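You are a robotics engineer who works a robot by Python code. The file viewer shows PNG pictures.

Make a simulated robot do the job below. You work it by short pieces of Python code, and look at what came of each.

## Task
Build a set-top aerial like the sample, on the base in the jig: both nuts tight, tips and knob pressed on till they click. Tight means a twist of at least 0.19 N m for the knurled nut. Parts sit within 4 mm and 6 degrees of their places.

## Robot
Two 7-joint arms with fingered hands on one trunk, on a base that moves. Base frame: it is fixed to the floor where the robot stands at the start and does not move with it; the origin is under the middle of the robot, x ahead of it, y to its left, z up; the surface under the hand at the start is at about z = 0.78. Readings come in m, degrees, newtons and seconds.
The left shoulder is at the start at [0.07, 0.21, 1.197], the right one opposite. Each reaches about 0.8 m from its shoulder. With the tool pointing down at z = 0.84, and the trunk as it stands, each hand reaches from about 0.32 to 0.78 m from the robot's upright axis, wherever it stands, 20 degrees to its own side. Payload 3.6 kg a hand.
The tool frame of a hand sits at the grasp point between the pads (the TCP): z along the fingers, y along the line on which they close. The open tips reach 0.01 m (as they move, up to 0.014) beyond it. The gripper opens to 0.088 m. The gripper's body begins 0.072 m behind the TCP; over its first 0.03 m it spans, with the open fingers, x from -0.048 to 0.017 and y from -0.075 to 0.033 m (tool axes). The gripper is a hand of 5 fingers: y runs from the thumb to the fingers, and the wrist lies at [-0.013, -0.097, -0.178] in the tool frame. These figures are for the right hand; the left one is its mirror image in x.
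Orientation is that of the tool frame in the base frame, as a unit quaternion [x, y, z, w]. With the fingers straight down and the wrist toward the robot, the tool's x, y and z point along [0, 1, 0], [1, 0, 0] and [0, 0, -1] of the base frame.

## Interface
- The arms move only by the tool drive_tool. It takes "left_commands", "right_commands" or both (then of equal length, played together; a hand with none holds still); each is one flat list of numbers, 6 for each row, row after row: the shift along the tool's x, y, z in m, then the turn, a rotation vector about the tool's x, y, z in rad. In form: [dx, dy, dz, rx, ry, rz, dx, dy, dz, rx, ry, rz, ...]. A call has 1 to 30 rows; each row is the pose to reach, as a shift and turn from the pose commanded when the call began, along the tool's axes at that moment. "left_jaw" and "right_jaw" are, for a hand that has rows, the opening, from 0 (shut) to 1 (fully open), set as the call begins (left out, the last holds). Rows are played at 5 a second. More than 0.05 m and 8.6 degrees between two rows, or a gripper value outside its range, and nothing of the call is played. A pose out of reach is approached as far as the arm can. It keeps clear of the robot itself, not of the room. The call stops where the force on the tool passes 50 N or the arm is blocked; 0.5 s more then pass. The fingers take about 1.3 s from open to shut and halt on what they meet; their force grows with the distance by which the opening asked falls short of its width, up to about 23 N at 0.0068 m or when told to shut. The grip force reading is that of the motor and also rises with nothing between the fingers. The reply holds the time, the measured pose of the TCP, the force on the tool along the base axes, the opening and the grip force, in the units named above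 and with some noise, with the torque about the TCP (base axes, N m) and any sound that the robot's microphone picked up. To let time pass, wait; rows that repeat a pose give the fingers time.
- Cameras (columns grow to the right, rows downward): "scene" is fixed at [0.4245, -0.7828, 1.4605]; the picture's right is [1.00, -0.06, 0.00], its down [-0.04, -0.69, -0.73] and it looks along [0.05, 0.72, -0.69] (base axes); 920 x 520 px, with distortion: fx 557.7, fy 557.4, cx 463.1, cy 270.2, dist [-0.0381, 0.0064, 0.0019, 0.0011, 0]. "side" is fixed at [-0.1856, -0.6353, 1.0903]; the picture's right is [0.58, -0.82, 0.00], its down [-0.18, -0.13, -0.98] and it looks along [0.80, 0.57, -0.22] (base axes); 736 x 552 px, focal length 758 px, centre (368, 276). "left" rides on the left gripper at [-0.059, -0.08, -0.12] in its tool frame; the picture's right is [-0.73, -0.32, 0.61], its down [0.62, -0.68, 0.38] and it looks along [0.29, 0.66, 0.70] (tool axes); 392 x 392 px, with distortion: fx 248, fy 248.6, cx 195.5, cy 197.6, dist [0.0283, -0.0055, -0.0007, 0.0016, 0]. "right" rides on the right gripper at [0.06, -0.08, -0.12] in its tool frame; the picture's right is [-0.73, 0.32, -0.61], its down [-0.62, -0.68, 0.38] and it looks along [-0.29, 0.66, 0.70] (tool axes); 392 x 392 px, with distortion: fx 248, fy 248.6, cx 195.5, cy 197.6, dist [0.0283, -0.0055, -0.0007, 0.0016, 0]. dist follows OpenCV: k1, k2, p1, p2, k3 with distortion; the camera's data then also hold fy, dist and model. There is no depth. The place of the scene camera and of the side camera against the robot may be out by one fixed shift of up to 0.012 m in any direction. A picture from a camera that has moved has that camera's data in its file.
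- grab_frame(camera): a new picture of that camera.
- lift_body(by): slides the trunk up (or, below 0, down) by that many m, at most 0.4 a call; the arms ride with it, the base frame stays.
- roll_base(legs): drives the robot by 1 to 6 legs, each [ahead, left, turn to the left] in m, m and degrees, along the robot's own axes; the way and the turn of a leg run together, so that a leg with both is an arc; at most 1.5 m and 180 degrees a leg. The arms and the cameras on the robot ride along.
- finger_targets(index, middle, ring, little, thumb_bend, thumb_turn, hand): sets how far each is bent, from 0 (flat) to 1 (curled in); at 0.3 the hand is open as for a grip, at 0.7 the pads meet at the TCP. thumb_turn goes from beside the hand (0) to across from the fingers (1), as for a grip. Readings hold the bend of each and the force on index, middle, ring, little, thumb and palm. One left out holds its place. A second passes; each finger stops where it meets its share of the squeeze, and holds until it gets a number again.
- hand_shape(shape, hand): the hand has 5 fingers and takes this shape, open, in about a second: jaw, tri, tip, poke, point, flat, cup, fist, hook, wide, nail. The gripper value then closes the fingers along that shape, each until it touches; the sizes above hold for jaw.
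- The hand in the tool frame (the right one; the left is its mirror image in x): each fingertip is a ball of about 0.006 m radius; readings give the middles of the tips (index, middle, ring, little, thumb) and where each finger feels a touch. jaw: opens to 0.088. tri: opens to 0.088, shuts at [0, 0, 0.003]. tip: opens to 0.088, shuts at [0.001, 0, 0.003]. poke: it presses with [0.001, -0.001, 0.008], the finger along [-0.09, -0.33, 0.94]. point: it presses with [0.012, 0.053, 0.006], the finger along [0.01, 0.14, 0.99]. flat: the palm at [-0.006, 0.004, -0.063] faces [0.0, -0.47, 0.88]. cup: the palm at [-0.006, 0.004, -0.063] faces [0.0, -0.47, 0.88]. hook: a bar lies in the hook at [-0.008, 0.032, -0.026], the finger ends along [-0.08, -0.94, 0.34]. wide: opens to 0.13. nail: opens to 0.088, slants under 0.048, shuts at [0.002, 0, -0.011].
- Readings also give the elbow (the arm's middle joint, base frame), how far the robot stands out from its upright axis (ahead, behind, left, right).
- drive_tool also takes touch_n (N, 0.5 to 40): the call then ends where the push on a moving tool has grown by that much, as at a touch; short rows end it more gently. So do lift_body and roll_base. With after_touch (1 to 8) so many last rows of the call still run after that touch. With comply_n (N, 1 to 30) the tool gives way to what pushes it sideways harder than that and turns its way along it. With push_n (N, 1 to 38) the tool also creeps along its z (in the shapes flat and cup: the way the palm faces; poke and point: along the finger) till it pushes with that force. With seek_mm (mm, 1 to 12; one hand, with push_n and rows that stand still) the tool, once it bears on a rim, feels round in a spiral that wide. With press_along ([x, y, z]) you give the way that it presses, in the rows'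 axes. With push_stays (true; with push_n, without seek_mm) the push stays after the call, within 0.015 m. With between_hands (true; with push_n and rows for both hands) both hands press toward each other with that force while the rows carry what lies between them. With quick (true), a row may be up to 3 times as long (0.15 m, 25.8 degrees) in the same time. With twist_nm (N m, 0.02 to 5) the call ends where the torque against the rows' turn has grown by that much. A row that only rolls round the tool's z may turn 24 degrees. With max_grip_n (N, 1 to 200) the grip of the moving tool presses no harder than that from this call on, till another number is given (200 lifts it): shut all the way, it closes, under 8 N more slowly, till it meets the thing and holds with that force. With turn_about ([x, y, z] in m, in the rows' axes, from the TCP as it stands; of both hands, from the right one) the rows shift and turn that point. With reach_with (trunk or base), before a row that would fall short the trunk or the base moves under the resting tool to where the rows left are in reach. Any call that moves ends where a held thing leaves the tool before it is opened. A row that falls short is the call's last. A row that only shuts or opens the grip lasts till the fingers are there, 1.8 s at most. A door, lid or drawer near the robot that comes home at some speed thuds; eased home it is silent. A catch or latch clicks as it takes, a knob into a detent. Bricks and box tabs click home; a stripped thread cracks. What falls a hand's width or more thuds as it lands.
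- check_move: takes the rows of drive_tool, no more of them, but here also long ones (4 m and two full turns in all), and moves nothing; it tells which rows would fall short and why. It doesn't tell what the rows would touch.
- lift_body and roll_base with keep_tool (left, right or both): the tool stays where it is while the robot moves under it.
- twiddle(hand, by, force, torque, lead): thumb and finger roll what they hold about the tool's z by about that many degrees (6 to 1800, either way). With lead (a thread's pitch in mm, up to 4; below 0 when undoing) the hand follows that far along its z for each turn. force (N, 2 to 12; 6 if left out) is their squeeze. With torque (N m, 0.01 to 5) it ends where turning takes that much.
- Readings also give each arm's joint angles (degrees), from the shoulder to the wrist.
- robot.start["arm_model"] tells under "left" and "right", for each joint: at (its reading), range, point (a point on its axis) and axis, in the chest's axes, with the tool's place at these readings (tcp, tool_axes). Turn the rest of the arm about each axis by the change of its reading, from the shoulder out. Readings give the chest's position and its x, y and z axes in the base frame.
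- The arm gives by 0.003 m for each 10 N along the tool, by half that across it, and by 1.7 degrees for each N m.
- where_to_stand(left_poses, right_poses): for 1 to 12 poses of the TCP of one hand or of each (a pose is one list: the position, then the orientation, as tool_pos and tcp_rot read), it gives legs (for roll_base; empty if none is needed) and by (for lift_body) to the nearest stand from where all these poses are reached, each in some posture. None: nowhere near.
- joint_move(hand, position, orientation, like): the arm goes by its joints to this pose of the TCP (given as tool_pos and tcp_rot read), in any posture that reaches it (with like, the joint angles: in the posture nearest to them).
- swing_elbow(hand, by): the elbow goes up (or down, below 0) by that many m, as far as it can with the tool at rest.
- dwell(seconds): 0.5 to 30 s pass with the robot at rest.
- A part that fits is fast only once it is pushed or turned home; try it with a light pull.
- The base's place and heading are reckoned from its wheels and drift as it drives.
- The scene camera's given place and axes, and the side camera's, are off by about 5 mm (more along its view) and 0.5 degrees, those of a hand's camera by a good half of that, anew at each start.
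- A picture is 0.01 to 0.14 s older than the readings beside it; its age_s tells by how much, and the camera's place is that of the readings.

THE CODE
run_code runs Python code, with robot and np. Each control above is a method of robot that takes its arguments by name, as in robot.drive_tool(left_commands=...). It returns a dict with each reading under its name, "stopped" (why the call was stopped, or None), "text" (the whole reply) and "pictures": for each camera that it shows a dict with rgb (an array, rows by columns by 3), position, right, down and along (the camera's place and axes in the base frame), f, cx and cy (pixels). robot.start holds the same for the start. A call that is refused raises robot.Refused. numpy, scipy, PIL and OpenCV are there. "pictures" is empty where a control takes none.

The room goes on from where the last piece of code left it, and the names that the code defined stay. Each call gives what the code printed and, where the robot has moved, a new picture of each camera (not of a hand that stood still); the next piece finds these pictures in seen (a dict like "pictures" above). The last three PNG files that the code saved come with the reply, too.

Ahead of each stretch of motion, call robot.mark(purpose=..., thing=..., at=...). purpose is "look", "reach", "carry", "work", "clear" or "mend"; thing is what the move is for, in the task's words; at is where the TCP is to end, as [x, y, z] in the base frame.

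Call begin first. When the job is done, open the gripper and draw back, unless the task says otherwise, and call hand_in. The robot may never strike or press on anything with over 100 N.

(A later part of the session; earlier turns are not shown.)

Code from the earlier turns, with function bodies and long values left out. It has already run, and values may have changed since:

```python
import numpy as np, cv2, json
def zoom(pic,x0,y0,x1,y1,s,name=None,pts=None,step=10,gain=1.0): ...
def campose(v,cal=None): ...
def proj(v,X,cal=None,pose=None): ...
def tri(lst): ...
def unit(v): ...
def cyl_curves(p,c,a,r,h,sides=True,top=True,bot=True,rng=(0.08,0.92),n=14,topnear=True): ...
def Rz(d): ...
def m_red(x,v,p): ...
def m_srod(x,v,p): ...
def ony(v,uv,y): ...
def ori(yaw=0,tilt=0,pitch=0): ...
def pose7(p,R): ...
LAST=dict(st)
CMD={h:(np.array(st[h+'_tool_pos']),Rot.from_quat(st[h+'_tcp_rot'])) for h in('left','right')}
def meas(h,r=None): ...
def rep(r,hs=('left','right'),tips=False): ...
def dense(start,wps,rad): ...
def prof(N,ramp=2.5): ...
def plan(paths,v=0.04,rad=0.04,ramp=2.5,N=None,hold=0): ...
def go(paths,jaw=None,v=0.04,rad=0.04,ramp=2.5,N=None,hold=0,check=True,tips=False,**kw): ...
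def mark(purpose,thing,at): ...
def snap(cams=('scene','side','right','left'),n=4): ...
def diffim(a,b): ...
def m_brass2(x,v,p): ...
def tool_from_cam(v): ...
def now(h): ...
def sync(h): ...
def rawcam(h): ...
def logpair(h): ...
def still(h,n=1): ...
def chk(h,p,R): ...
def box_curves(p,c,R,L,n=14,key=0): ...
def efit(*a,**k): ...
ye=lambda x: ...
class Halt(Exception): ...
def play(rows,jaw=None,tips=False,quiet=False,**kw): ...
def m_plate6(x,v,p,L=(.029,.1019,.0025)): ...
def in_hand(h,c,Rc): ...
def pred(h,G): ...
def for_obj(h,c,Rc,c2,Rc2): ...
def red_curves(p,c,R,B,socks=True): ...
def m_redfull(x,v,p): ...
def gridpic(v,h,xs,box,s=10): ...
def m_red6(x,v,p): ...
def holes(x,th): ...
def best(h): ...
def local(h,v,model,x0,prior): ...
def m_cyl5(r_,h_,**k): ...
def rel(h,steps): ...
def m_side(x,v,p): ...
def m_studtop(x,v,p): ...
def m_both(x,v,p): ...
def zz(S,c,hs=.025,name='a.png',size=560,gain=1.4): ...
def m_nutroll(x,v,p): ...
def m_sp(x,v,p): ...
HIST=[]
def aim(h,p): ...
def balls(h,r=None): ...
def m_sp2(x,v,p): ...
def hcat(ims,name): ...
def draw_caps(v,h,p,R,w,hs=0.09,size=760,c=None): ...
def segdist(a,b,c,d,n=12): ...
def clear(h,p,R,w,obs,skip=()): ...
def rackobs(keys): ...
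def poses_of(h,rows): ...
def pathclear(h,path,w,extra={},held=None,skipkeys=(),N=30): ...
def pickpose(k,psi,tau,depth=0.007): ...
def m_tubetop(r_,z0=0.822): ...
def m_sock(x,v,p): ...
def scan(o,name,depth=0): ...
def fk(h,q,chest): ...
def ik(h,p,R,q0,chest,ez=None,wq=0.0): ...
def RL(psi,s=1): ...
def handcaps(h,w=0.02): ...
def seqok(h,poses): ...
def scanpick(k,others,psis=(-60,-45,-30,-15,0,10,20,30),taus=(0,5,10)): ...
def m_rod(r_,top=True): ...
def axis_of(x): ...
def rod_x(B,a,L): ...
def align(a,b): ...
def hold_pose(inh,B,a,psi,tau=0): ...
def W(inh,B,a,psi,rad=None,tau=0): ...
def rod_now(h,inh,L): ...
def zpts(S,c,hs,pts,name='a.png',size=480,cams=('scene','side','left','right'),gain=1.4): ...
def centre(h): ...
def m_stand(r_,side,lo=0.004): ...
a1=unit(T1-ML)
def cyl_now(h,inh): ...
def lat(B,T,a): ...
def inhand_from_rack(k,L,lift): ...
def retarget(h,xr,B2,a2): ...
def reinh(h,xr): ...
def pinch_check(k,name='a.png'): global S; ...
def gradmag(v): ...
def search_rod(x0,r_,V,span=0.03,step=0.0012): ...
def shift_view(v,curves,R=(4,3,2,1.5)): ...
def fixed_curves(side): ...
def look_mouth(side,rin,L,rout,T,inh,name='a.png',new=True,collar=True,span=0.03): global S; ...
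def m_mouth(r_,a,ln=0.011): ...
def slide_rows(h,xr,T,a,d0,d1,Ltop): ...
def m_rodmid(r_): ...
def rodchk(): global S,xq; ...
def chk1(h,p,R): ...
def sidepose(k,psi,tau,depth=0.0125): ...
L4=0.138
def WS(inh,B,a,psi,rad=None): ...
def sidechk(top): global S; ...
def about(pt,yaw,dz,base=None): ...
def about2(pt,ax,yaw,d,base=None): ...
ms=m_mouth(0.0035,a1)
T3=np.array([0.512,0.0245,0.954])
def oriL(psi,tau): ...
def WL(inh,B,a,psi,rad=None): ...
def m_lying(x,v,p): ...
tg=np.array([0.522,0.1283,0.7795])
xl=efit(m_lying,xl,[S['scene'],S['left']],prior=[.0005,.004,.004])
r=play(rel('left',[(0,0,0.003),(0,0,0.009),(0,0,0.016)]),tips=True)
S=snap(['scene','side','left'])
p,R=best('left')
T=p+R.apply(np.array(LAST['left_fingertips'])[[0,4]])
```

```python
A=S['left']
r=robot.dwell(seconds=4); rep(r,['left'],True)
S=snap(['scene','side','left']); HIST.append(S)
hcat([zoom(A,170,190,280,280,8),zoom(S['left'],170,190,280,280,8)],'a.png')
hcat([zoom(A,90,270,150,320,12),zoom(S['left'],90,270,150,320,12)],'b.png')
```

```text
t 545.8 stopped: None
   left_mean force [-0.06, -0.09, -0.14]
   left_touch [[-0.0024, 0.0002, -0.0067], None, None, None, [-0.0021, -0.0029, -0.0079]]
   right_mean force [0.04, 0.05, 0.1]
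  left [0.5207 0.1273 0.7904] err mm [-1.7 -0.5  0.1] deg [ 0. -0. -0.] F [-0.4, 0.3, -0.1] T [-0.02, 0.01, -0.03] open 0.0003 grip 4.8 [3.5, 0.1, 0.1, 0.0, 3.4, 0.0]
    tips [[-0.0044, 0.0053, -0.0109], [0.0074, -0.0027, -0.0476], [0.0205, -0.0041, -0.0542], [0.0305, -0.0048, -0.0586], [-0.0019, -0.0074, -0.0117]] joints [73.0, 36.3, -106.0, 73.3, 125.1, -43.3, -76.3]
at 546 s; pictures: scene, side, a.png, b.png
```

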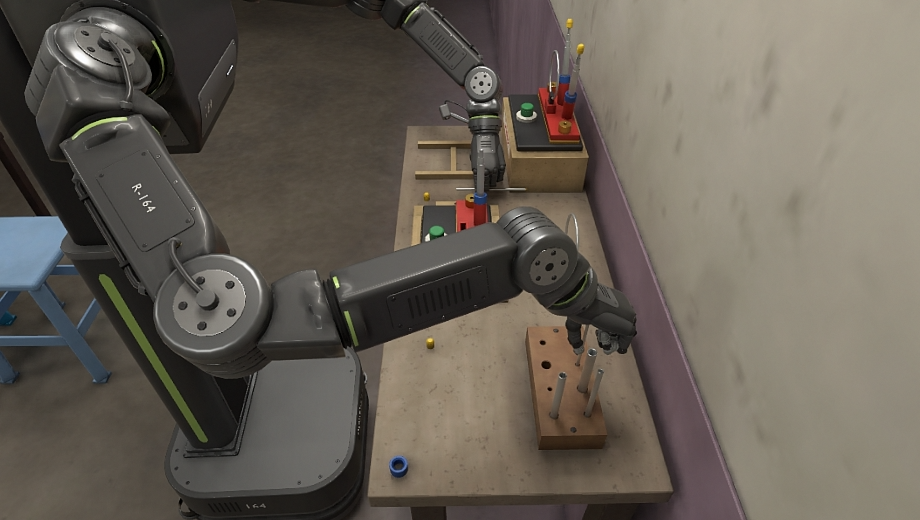

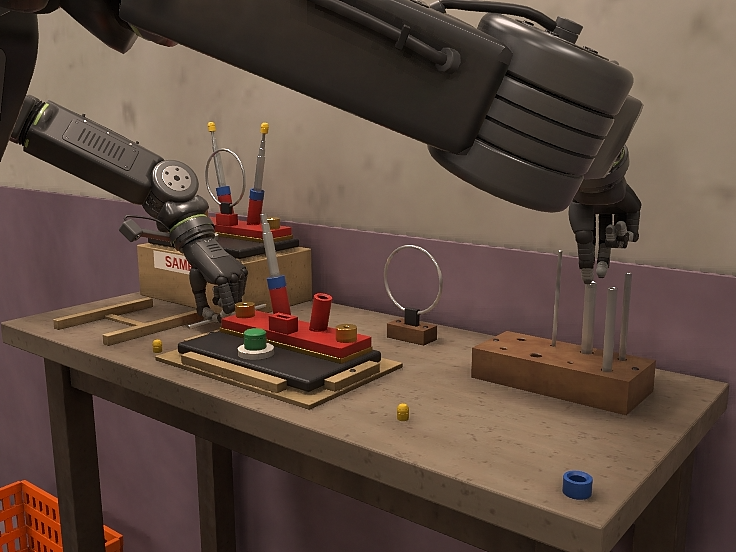

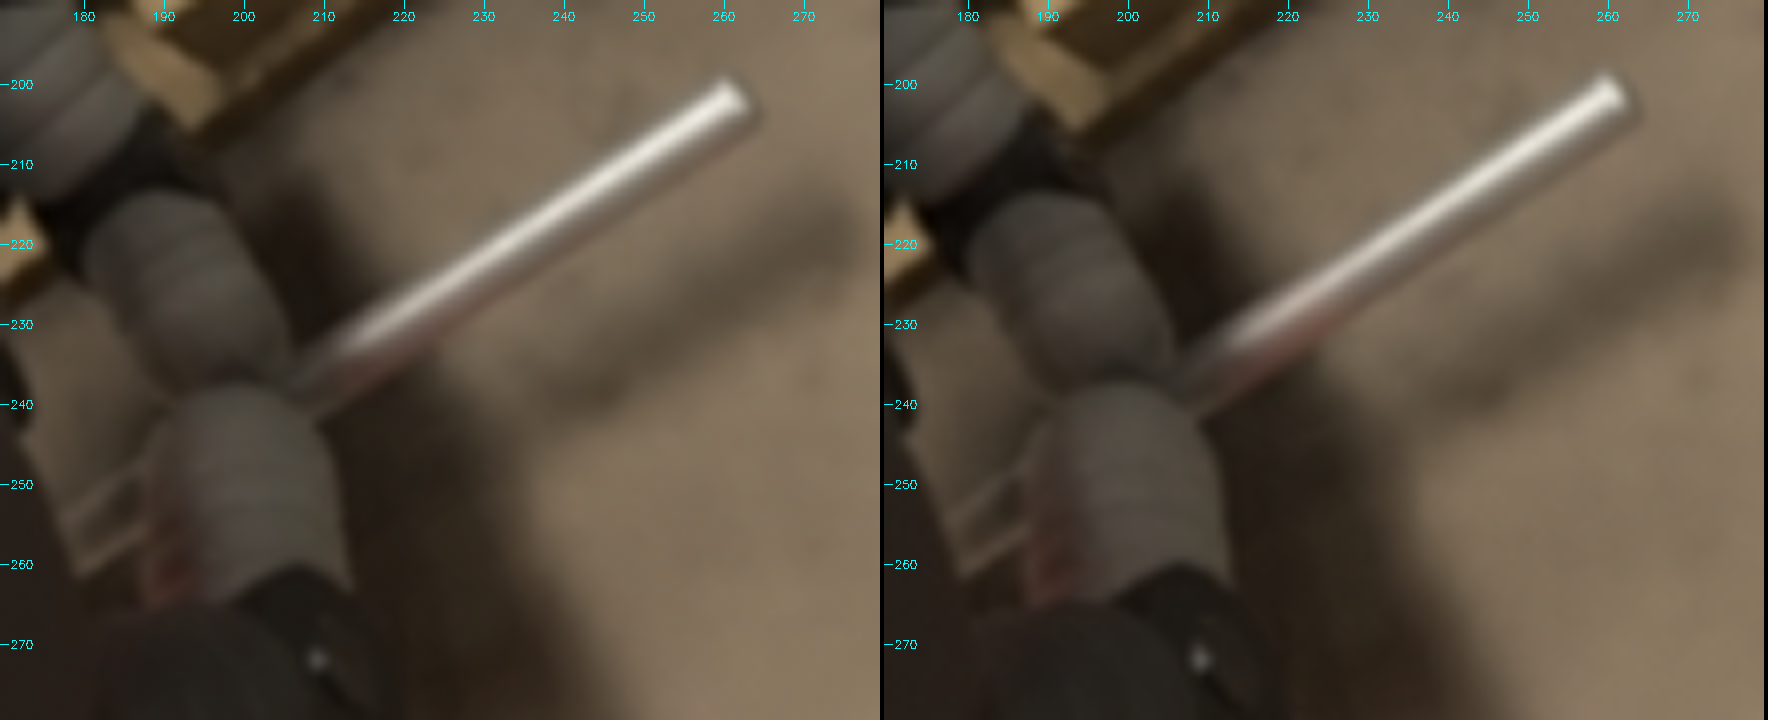

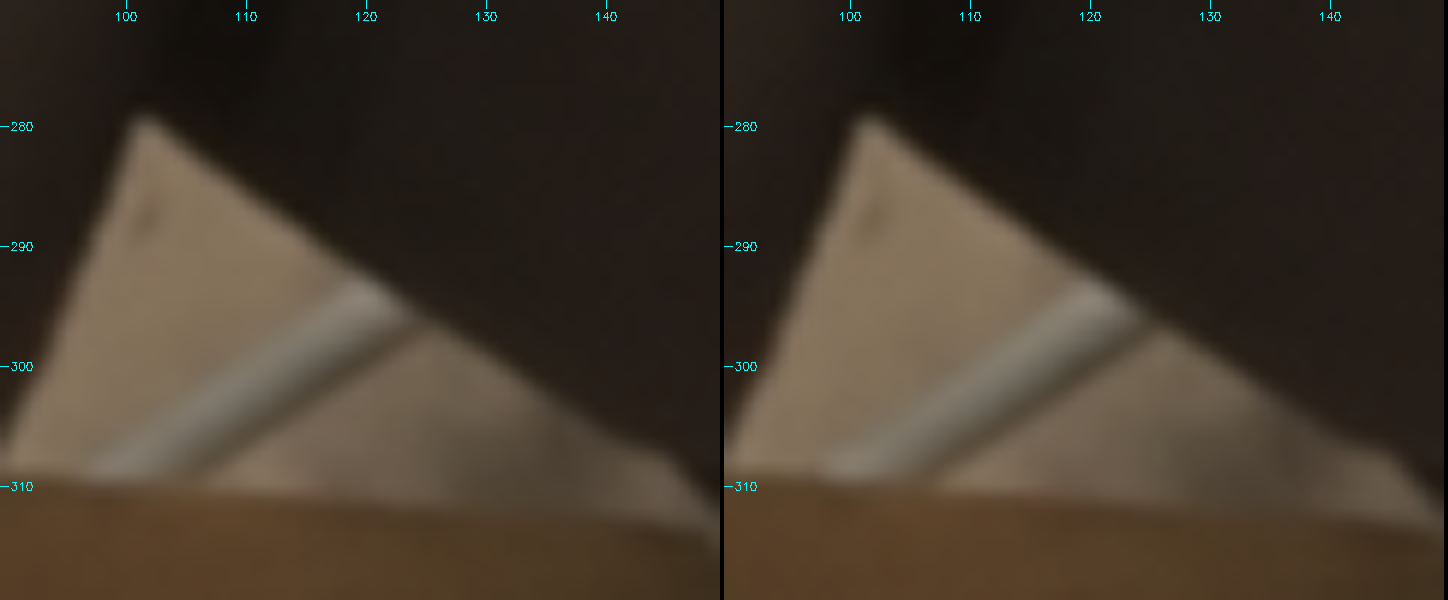

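```python
def m_free(r_,rngs):
    """x = bottom xyz, top xyz; rngs: per camera list of visible stretches (fractions from the bottom)"""
    def m(x,v,p):
        B=np.array(x[:3]); Tt=np.array(x[3:6]); L=np.linalg.norm(Tt-B); C=[]
        for rg in rngs.get(v['cam'],[]): C+=cyl_curves(p,B,(Tt-B)/L,r_,L,n=max(4,int(40*(rg[1]-rg[0]))),top=False,bot=False,rng=rg)
        return C
    return m
top=tri([(S['scene'],(455.8,189.2)),(S['left'],(261.6,202.0)),(S['side'],(188.3,326.3))]); print('top',top)
mf=m_free(0.0023,{'scene':[(0.02,0.5),(0.78,0.98)],'side':[(0.02,0.1),(0.8,0.98)],'left':[(0.1,0.22),(0.76,0.98)]})
xf=efit(mf,[top[0]+0.138,0.129,0.7975,*top],[S['scene'],S['side'],S['left']],prior=[.0001,.003,.003,.0001,.002,.002]); print(xf)
p,R=best('left'); a=unit(xf[3:]-xf[:3]); inh=(R.inv().apply(xf[3:]-a*L4-p),R.inv().apply(a)); print(inh)
zpts(S,(0.547,0.128,0.80),0.085,lambda v,p:mf(xf,v,p),cams=('scene','side','left'),size=620)
q0=np.array(LAST['left_joint angles']); chest=np.array(LAST['chest position'])
for psi in (-30,-15,0,15):
    pl0,Rl0=CMD['left']
    path=[(pl0+[-0.005,-0.005,0.10],Rl0,0.05),WL(inh,T3+a1*0.035+[0,0.02,0],a1,psi,0.02),WL(inh,T3+a1*0.016,a1,psi)]
    rows=plan({'left':path},v=0.04)['left']; t=robot.check_move(left_commands=[float(x) for x in rows.ravel()])['text'].split('\n')[0]
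    print(psi,len(rows),t[:150]); q=q0
    for j,(pp,RR) in enumerate(poses_of('left',rows)):
        q=ik('left',pp,RR,q,chest)[0]
        if j%3==0 or j==len(rows)-1: print('   ',j,q.round(0),'nose',(pp+RR.apply(inh[0])).round(3))
```

```text
top [0.4759 0.1326 0.797 ]
[0.6139 0.1272 0.7969 0.4759 0.1332 0.7973]
(array([ 0.0931, -0.0001, -0.0064]), array([-0.9993, -0.0381, -0.0039]))
-30 21 every row is in reach
    0 [ 66.  37. -92.  73. 114. -50. -72.] nose [0.615 0.127 0.805]
    3 [ 73.  42. -88.  83. 115. -58. -59.] nose [0.61  0.123 0.897]
    6 [ 73.  40. -84.  73. 131. -66. -55.] nose [0.604 0.121 0.907]
    9 [ 68.  38. -76.  67. 140. -73. -45.] nose [0.589 0.114 0.916]
    12 [ 59.  36. -63.  66. 143. -74. -30.] nose [0.568 0.1   0.931]
    15 [ 47.  34. -44.  73. 140. -71. -10.] nose [0.542 0.08  0.953]
    18 [ 33.  27. -25.  83. 131. -63.  13.] nose [0.515 0.054 0.984]
    20 [ 31.  23. -25.  83. 127. -62.  13.] nose [0.512 0.028 0.97 ]
-15 23 every row is in reach
    0 [ 67.  37. -95.  73. 116. -49. -72.] nose [0.615 0.127 0.804]
    3 [ 72.  42. -87.  83. 114. -57. -59.] nose [0.611 0.124 0.896]
    6 [ 69.  42. -80.  77. 127. -63. -54.] nose [0.606 0.126 0.906]
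    9 [ 63.  41. -69.  73. 134. -67. -44.] nose [0.594 0.122 0.913]
    12 [ 52.  39. -54.  74. 135. -67. -30.] nose [0.575 0.112 0.924]
    15 [ 40.  35. -36.  80. 130. -64. -11.] nose [0.553 0.095 0.94 ]
    18 [ 28.  29. -21.  90. 121. -57.  10.] nose [0.529 0.072 0.964]
    21 [ 20.  21. -15.  98. 110. -49.  26.] nose [0.512 0.034 0.974]
    22 [ 20.  20. -15.  97. 110. -49.  26.] nose [0.512 0.028 0.97 ]
0 24 every row is in reach
    0 [ 66.  37. -94.  73. 115. -49. -72.] nose [0.615 0.127 0.805]
    3 [ 72.  43. -87.  84. 114. -57. -59.] nose [0.611 0.125 0.896]
    6 [ 66.  43. -76.  79. 124. -61. -53.] nose [0.606 0.13  0.906]
    9 [ 56.  43. -62.  78. 128. -63. -42.] nose [0.595 0.128 0.913]
    12 [ 43.  40. -44.  82. 126. -61. -26.] nose [0.577 0.12  0.922]
    15 [ 31.  35. -27.  89. 120. -57.  -8.] nose [0.556 0.104 0.936]
    18 [ 20.  27. -15.  99. 109. -49.  14.] nose [0.534 0.082 0.956]
    21 [ 13.  23. -13. 110.  94. -36.  42.] nose [0.514 0.054 0.984]
    23 [ 13.  22. -17. 109.  92. -31.  42.] nose [0.512 0.028 0.97 ]
15 25 every row is in reach
    0 [ 67.  37. -95.  73. 116. -49. -72.] nose [0.615 0.127 0.805]
    3 [ 71.  43. -86.  84. 113. -57. -58.] nose [0.611 0.125 0.897]
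    6 [ 63.  44. -72.  82. 121. -59. -51.] nose [0.606 0.133 0.907]
    9 [ 50.  44. -54.  83. 122. -59. -39.] nose [0.595 0.135 0.913]
    12 [ 36.  40. -35.  88. 119. -56. -24.] nose [0.578 0.128 0.92 ]
    15 [ 23.  33. -20.  96. 111. -50.  -5.] nose [0.559 0.114 0.932]
    18 [ 14.  26. -12. 106.  97. -41.  19.] nose [0.538 0.092 0.95 ]
    21 [ 11.  30. -19. 116.  71. -21.  62.] nose [0.519 0.065 0.975]
    24 [  8.  21. -20. 119.  45. -22.  84.] nose [0.512 0.028 0.97 ]
at 546 s; pictures: scene, side, a.png
```

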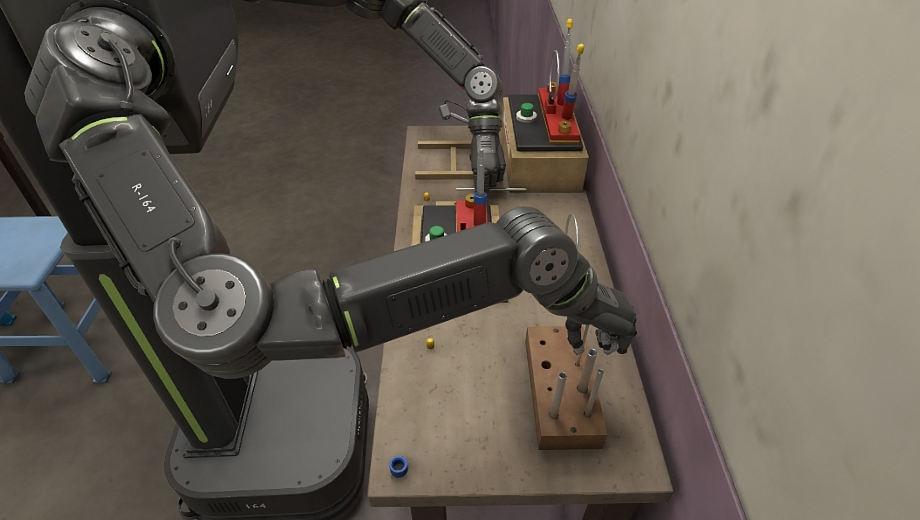

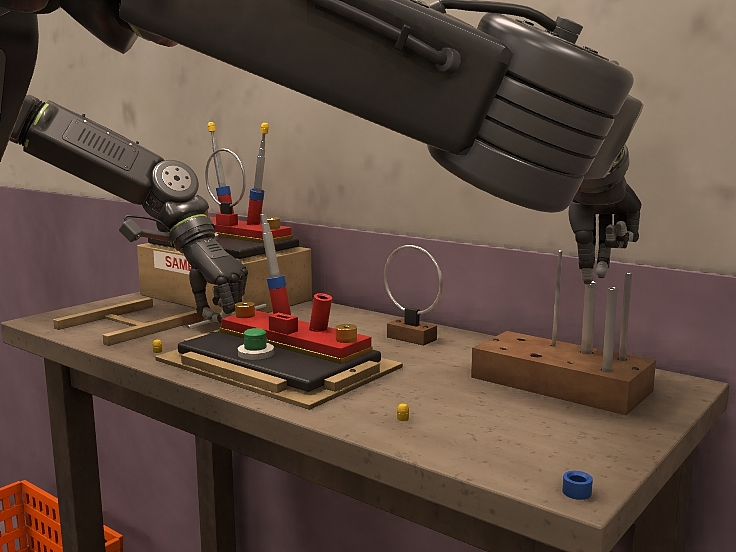

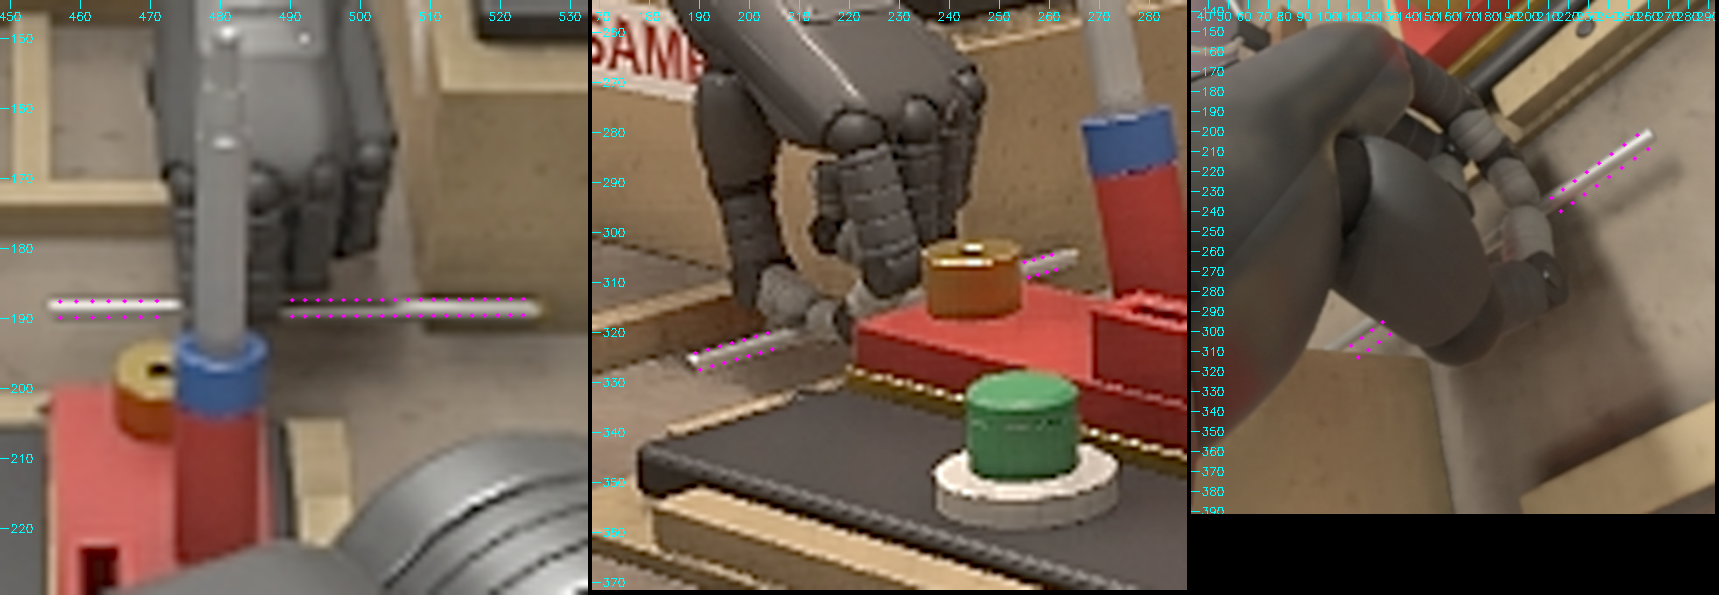

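```python
psi=-15
pl0,Rl0=CMD['left']
path=[(pl0+[-0.008,-0.014,0.10],Rl0,0.05),WL(inh,T3+a1*0.035+[0,0.02,0],a1,psi,0.02),WL(inh,T3+a1*0.016,a1,psi)]
mark('carry','thinnest rod of the left whip',path[-1][0])
r=go({'left':path},v=0.034,tips=True); print(r['left_elbow'])
S=snap(['scene','side','left']); HIST.append(S)
x0r=rod_now('left',inh,L4); print(x0r)
zpts(S,T3+a1*0.015,0.03,lambda v,p:m_rod(0.0023)(x0r,v,p)+ms(T3,v,p),cams=('scene','side','left'),size=620)
```

```text
t 551.5 stopped: None
   left_touch [[-0.0014, 0.001, -0.0058], None, None, None, [0.0003, -0.0029, -0.0061]]
   left joints allow a turn about the tool's z of [70.0, -110.0]
  left [0.5139 0.0422 1.0635] err mm [-0.6  1.8  1.5] deg [-0.14  0.11  0.12] F [0.1, 0.0, -0.3] T [-0.03, 0.0, -0.05] open 0.0 grip 4.8 [4.4, 0.0, 0.1, 0.0, 3.5, 0.1]
    tips [[-0.0033, 0.0043, -0.0105], [0.0074, -0.0027, -0.0476], [0.0205, -0.0041, -0.0542], [0.0305, -0.0048, -0.0586], [-0.0019, -0.0074, -0.0117]] joints [28.5, 37.1, -36.4, 98.7, 138.8, -32.7, 9.8]
[0.2143, 0.3812, 0.9824]
[0.5113 0.0296 0.9711 0.0008 0.0221 0.138 ]
at 551 s; pictures: scene, left, side, a.png
```

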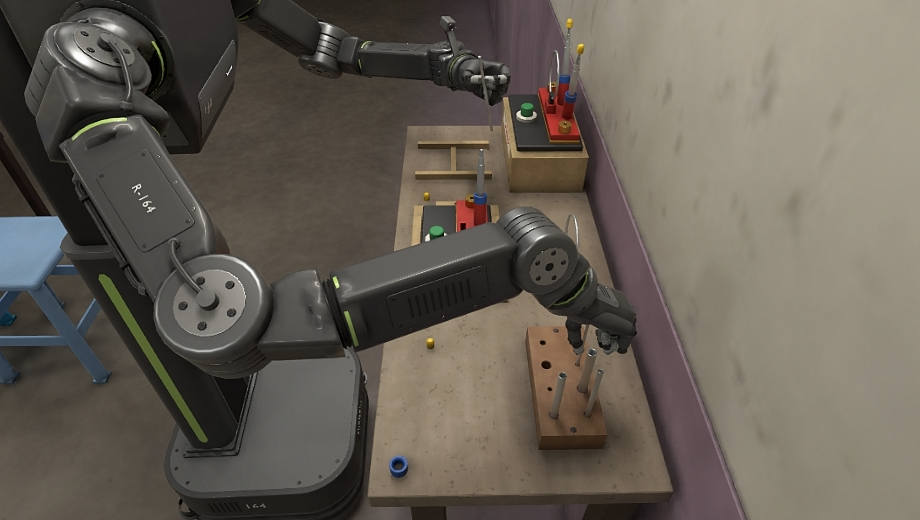

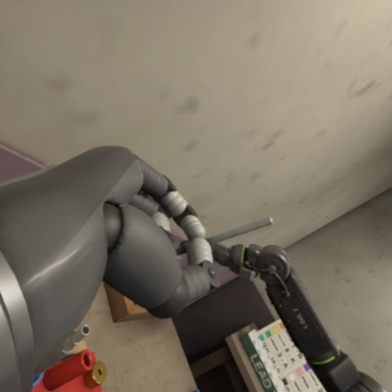

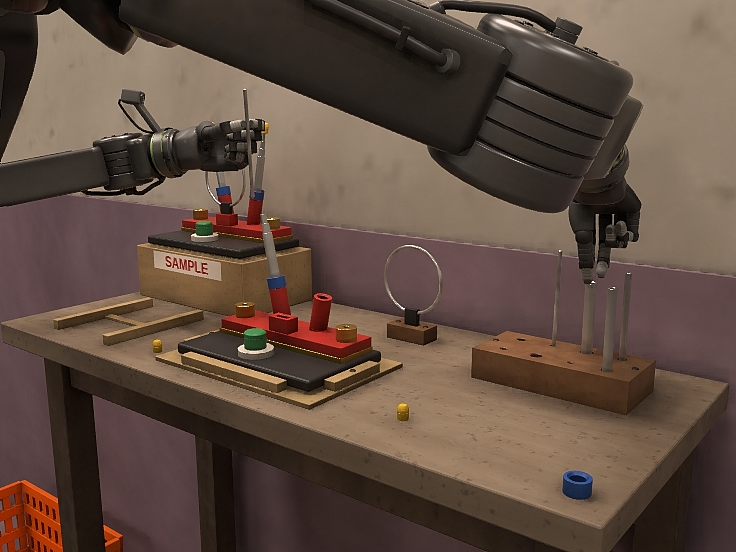

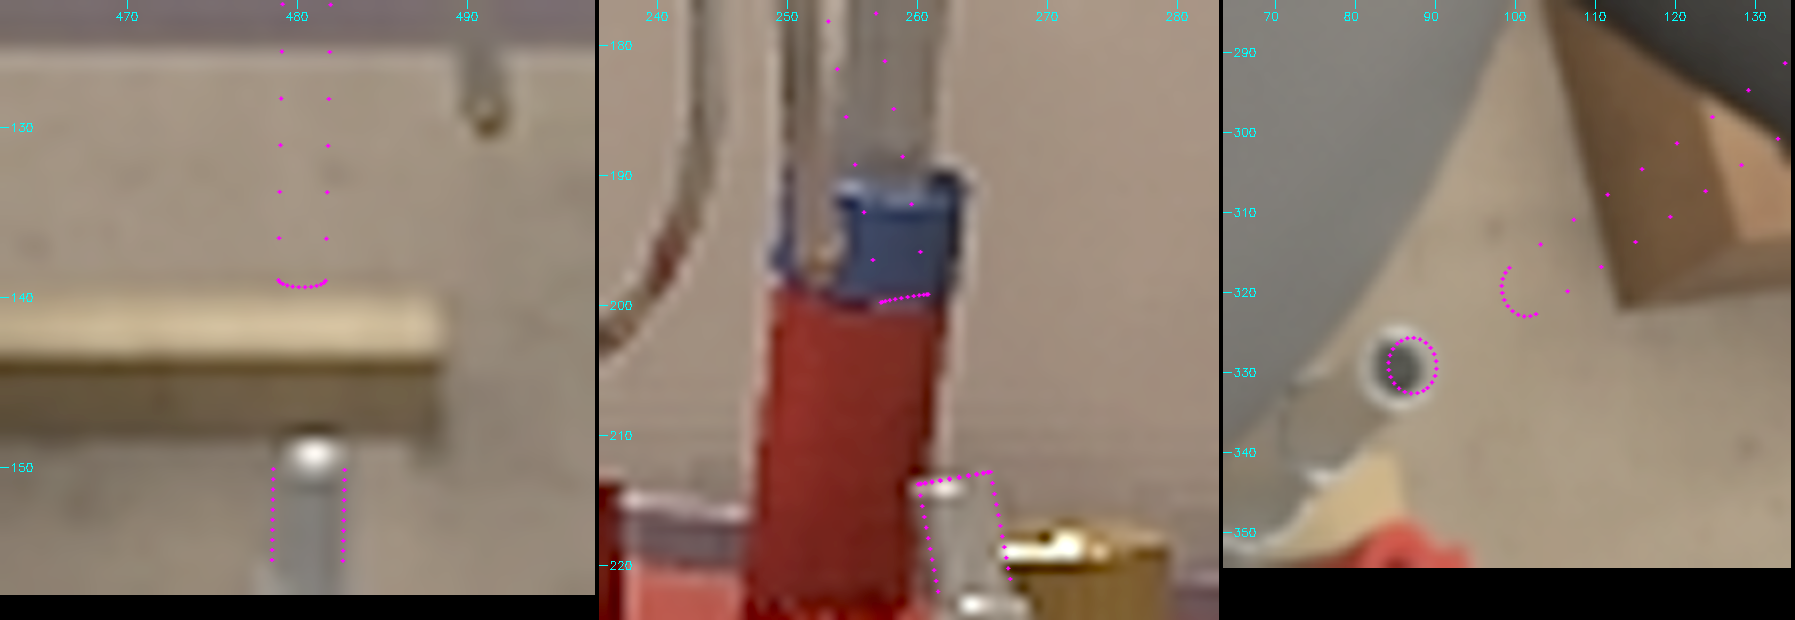

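```python
A=S; S=snap(['scene','side','left']); HIST.append(S)
hcat([zoom(S['scene'],462,50,512,140,9),zoom(S['side'],225,80,275,205,7),zoom(A['left'],180,200,290,280,5),zoom(S['left'],180,200,290,280,5)],'a.png')
```

```text
at 551 s; pictures: a.png
```

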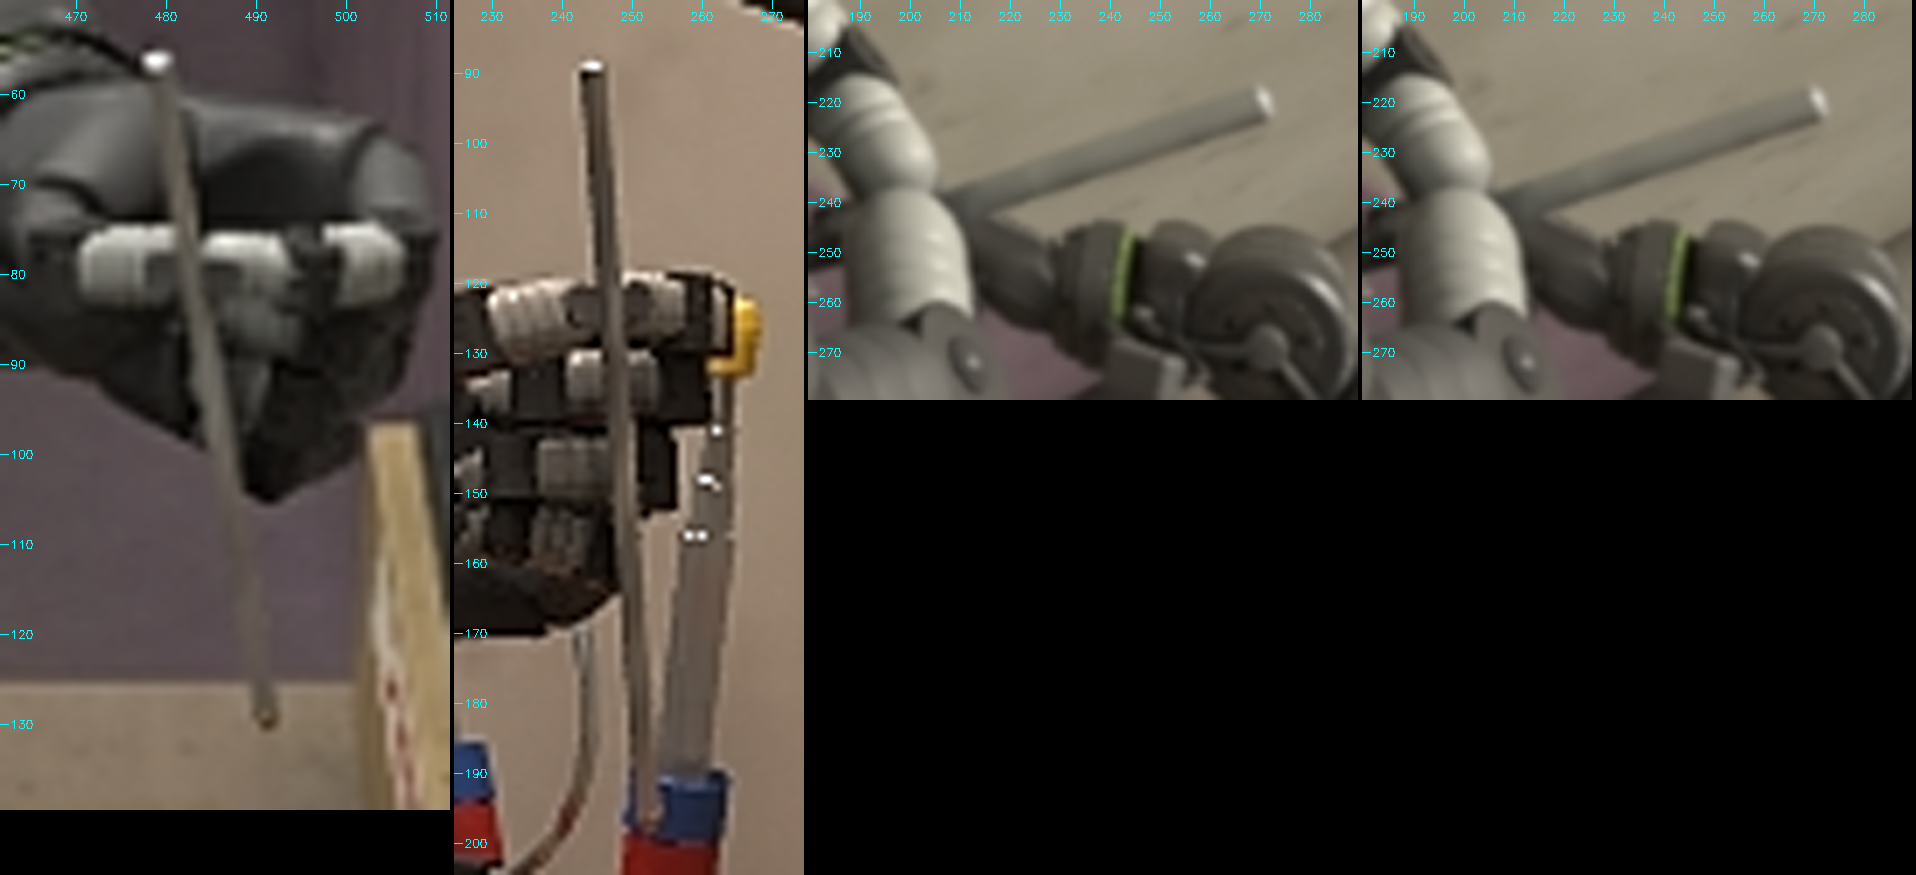

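```python
top=tri([(S['scene'],(479,56.6)),(S['side'],(244.4,89.3))]); B=tri([(S['scene'],(491,128.3)),(S['side'],(252.3,195.3))]); print(top,B,np.linalg.norm(top-B))
mf=m_free(0.0023,{'scene':[(0.02,0.6),(0.8,0.97)],'side':[(0.02,0.97)],'left':[(0.76,0.98)]})
xf=efit(mf,[*B,*top],[S['scene'],S['side'],S['left']],prior=[.002,.002,.0002,.002,.002,.0002],Rs=(1.5,1.2)); print(xf)
p,R=best('left'); a=unit(xf[3:]-xf[:3]); inh2=(R.inv().apply(xf[3:]-a*L4-p),R.inv().apply(a)); print(a,inh2,inh)
s=(inh2[0][0]+0.002)/-inh2[1][0]; print('rod at pinch',inh2[0]+inh2[1]*s,s)
zpts(S,(xf[:3]+xf[3:])/2,0.075,lambda v,p:mf(xf,v,p),cams=('scene','side','left'),size=620)
hcat([zoom(S['scene'],468,68,498,90,28),zoom(S['side'],228,114,262,136,28)],'b.png')
```

```text
[0.5069 0.0437 1.1049] [0.5323 0.0611 0.9723] 0.13617979892288098
[0.5325 0.0617 0.9723 0.5067 0.0435 1.1049]
[-0.1894 -0.1328  0.9729] (array([ 0.086 ,  0.0121, -0.0425]), array([-0.9166, -0.1369,  0.3755])) (array([ 0.0931, -0.0001, -0.0064]), array([-0.9993, -0.0381, -0.0039]))
rod at pinch [-0.002  -0.001  -0.0065] 0.09595242622984972
at 551 s; pictures: a.png, b.png
```

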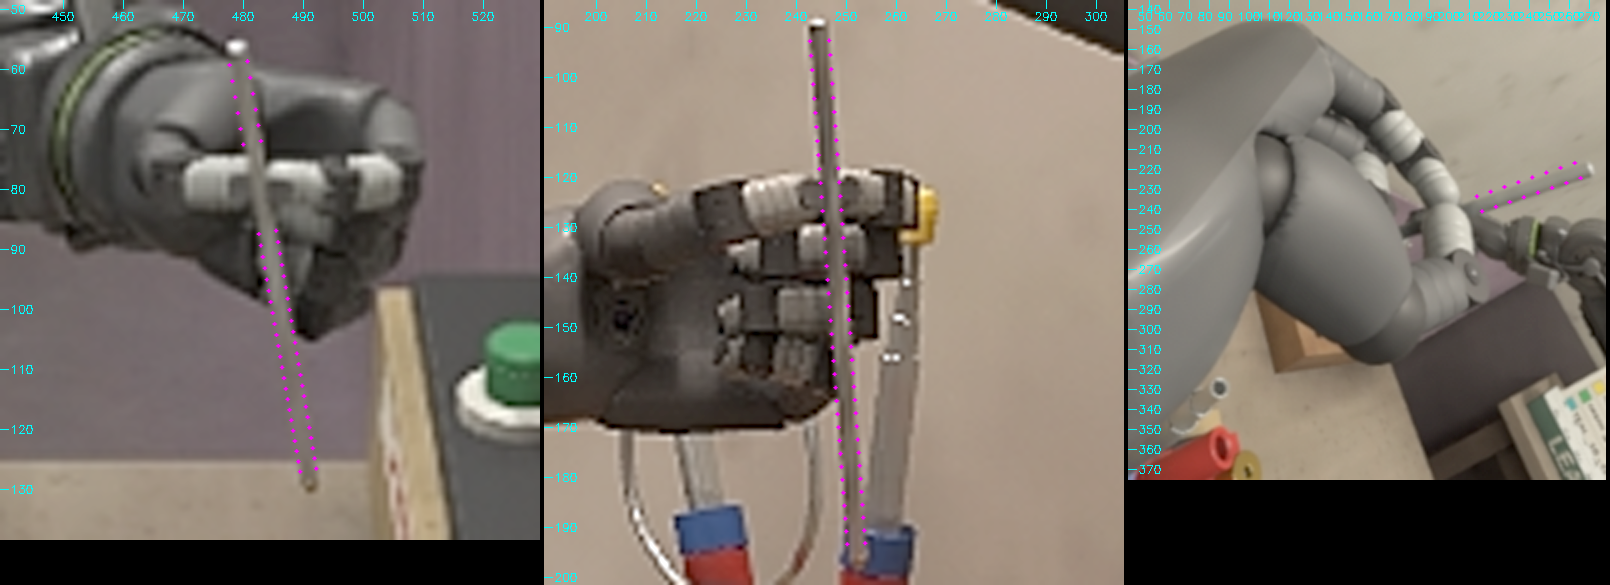

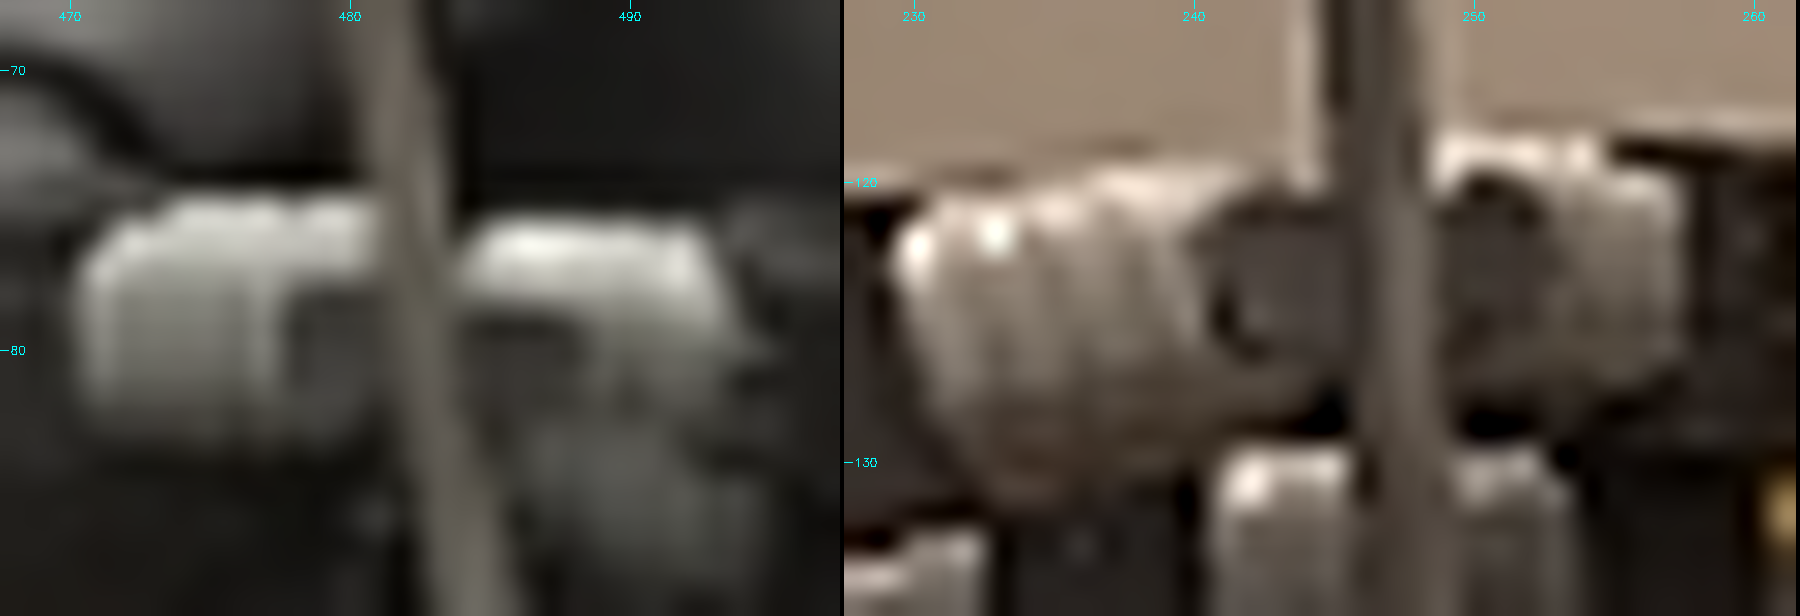

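```python
def fitL(inh,name='a.png',span=0.012,lo=0.02,cams=('scene','side')):
    global S
    S=snap(['scene','side','left']); HIST.append(S)
    x0=rod_now('left',inh,L4); V=[S[c] for c in cams]
    p,R=best('left'); piv=p+R.apply([-0.002,-0.001,-0.0065]); a0=axis_of(x0); lb=np.linalg.norm(piv-x0[:3])
    G=[gradmag(v) for v in V]; po=[campose(v) for v in V]; e1=unit(np.cross([0,1,0],a0)); e2=np.cross(a0,e1); bv=(-1,None)
    t=np.concatenate([np.linspace(lo,0.6,24),np.linspace(0.8,0.97,10)])[:,None]*L4
    for u in np.arange(-span,span+1e-9,0.001):
        for w in np.arange(-span,span+1e-9,0.001):
            a2=unit(piv-(x0[:3]+u*e1+w*e2)); B=piv-a2*lb; sc_=0
            for v,g_,pp in zip(V,G,po):
                n=unit(np.cross(a2,B-pp[0])); s_=[]
                for s in(1,-1):
                    U=proj(v,B+s*0.0023*n+t*a2,pose=pp); d=U[-1]-U[0]; N=np.array([-d[1],d[0]])/np.linalg.norm(d)
                    ij=np.clip(np.round(U).astype(int),0,[g_.shape[1]-1,g_.shape[0]-1]); q=np.linalg.norm(np.einsum('nkc,k->nc',g_[ij[:,1],ij[:,0]],N),axis=1); s_.append(np.minimum(q,15).mean())
                sc_+=np.sqrt(s_[0]*s_[1])
            if sc_>bv[0]: bv=(sc_,B,a2)
    B,a2=bv[1:]; mf=m_free(0.0023,{'scene':[(lo,0.6),(0.8,0.97)],'side':[(lo,0.97)]})
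    xf=efit(mf,[*B,*(B+a2*L4)],V,prior=[.002,.002,.0001,.002,.002,.0001],Rs=(1.5,1.2)); a=unit(xf[3:]-xf[:3]); xr=rod_x(xf[:3],a,L4)
    i2=reinh('left',xr); print('rod',xr,'axis',a,'inh',i2,'turned deg',np.degrees(np.arccos(np.clip(i2[1]@inh[1],-1,1))).round(1),'lat,h',lat(xr[:3],T3,a1))
    zpts(S,(T3+xr[:3])/2,0.028,lambda v,p:m_rod(0.0023)(xr,v,p)+ms(T3,v,p),cams=('scene','side','left'),size=620,name=name)
    return xr,i2
xr=rod_x(xf[:3],a,L4); inh=reinh('left',xr)
tg=retarget('left',xr,T3+a1*0.014,a1)
print(seqok('left',[tg,(tg[0]-a1*0.10,tg[1])]))
rows=plan({'left':[tg]},N=6)['left']
for j,(pp,RR) in enumerate(poses_of('left',rows)): print(j,'nose',(pp+RR.apply(inh[0])).round(4))
mark('carry','thinnest rod of the left whip',tg[0])
r=go({'left':[tg]},N=6,tips=True)
xr,inh=fitL(inh,span=0.02)
```

```text
(True, 'every row is in reach')
0 nose [0.5323 0.0581 0.9703]
1 nose [0.529  0.0523 0.9688]
2 nose [0.5233 0.0427 0.9671]
3 nose [0.5174 0.033  0.9665]
4 nose [0.5139 0.0273 0.9667]
5 nose [0.5127 0.0254 0.9669]
t 553.1 stopped: None
   left_touch [[-0.0011, 0.002, -0.0058], None, None, None, [-0.0001, -0.0024, -0.0065]]
   left joints allow a turn about the tool's z of [70.0, -90.0]
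  left [0.5124 0.0405 1.0617] err mm [0.2 1.8 0.7] deg [-0.13  0.03 -0.04] F [-0.8, 0.9, 0.0] T [-0.03, 0.01, 0.03] open 0.0 grip 4.8 [4.6, 0.0, 0.0, 0.1, 3.5, 0.0]
    tips [[-0.0033, 0.0043, -0.0105], [0.0074, -0.0027, -0.0476], [0.0205, -0.0041, -0.0542], [0.0305, -0.0048, -0.0586], [-0.0019, -0.0074, -0.0117]] joints [17.8, 22.2, -24.3, 93.7, 141.5, -40.5, 14.1]
rod [ 0.5146  0.0283  0.9671 -0.0015  0.0204  0.138 ] axis [-0.0146  0.1998  0.9797] inh (array([ 0.0837,  0.0135, -0.0434]), array([-0.9072, -0.1529,  0.3918])) turned deg 1.4 lat,h (array([ 0.0025,  0.0009, -0.0002]), np.float64(0.013588909727840038))
at 553 s; pictures: scene, left, side, a.png
```

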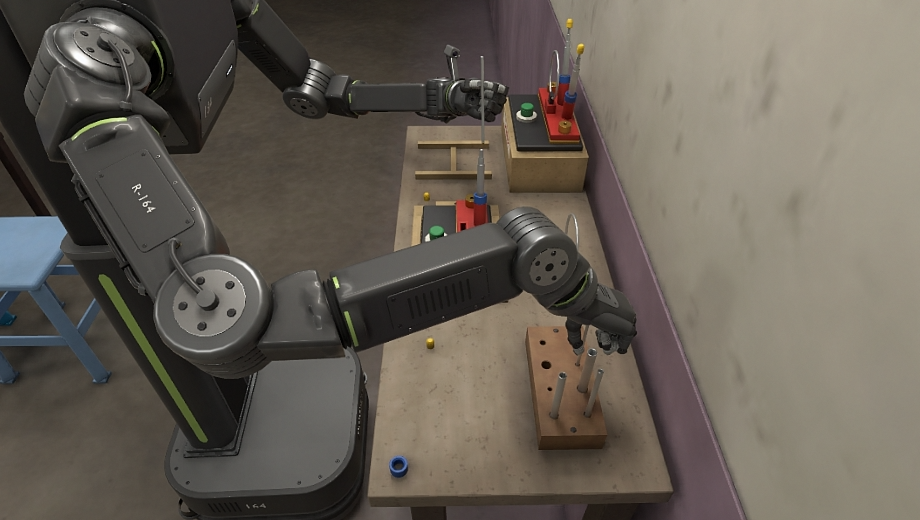

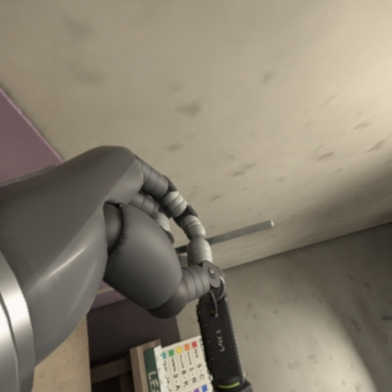

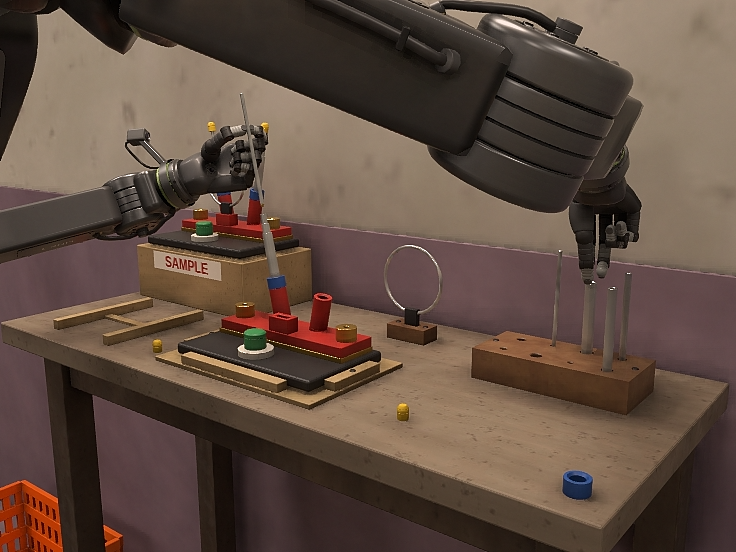

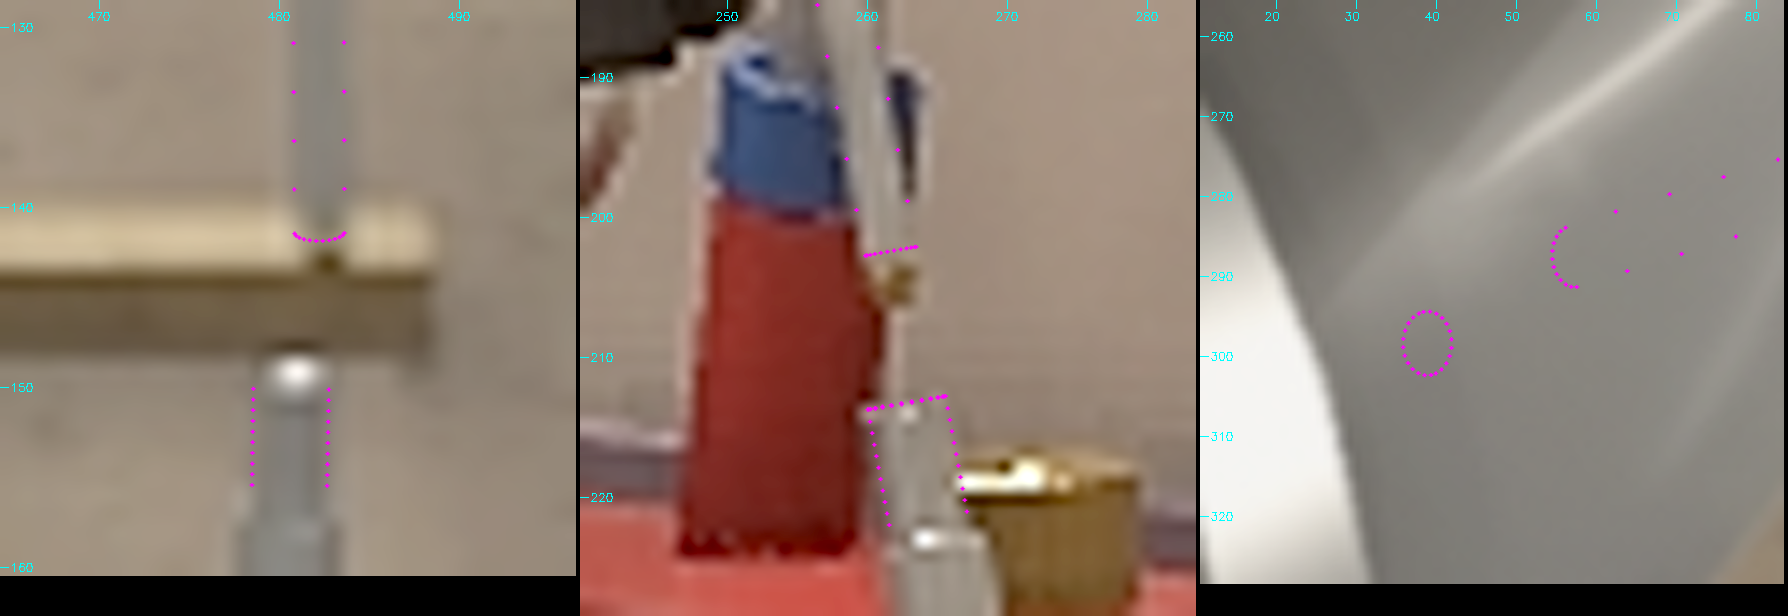

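```python
d=np.array([-0.0030,-0.0008,0])-a1*0.0045
mark('carry','thinnest rod of the left whip',CMD['left'][0]+d)
r=play(rel('left',[d*0.6,d]),tips=True)
xr,inh=fitL(inh,span=0.006)
```

```text
t 553.8 stopped: None
   left_touch [[-0.0006, 0.0017, -0.0054], None, None, None, [0.0001, -0.0027, -0.0056]]
   left joints allow a turn about the tool's z of [70.0, -100.0]
  left [0.5099 0.0387 1.057 ] err mm [0.7 1.7 0.4] deg [-0.13  0.03 -0.04] F [0.7, 0.4, -0.6] T [0.01, 0.01, -0.03] open 0.0 grip 5.4 [4.1, 0.0, 0.0, 0.1, 3.0, 0.1]
    tips [[-0.0033, 0.0043, -0.0105], [0.0074, -0.0027, -0.0476], [0.0205, -0.0041, -0.0542], [0.0305, -0.0048, -0.0586], [-0.0019, -0.0074, -0.0117]] joints [17.3, 21.7, -24.2, 93.5, 141.3, -40.8, 13.6]
rod [ 0.5118  0.028   0.9622 -0.0007  0.0181  0.138 ] axis [-0.0065  0.1781  0.984 ] inh (array([ 0.0833,  0.0128, -0.0452]), array([-0.9014, -0.1388,  0.4102])) turned deg 1.4 lat,h (array([-0.0003,  0.0017, -0.0004]), np.float64(0.008741448867642535))
at 554 s; pictures: scene, left, side, a.png
```

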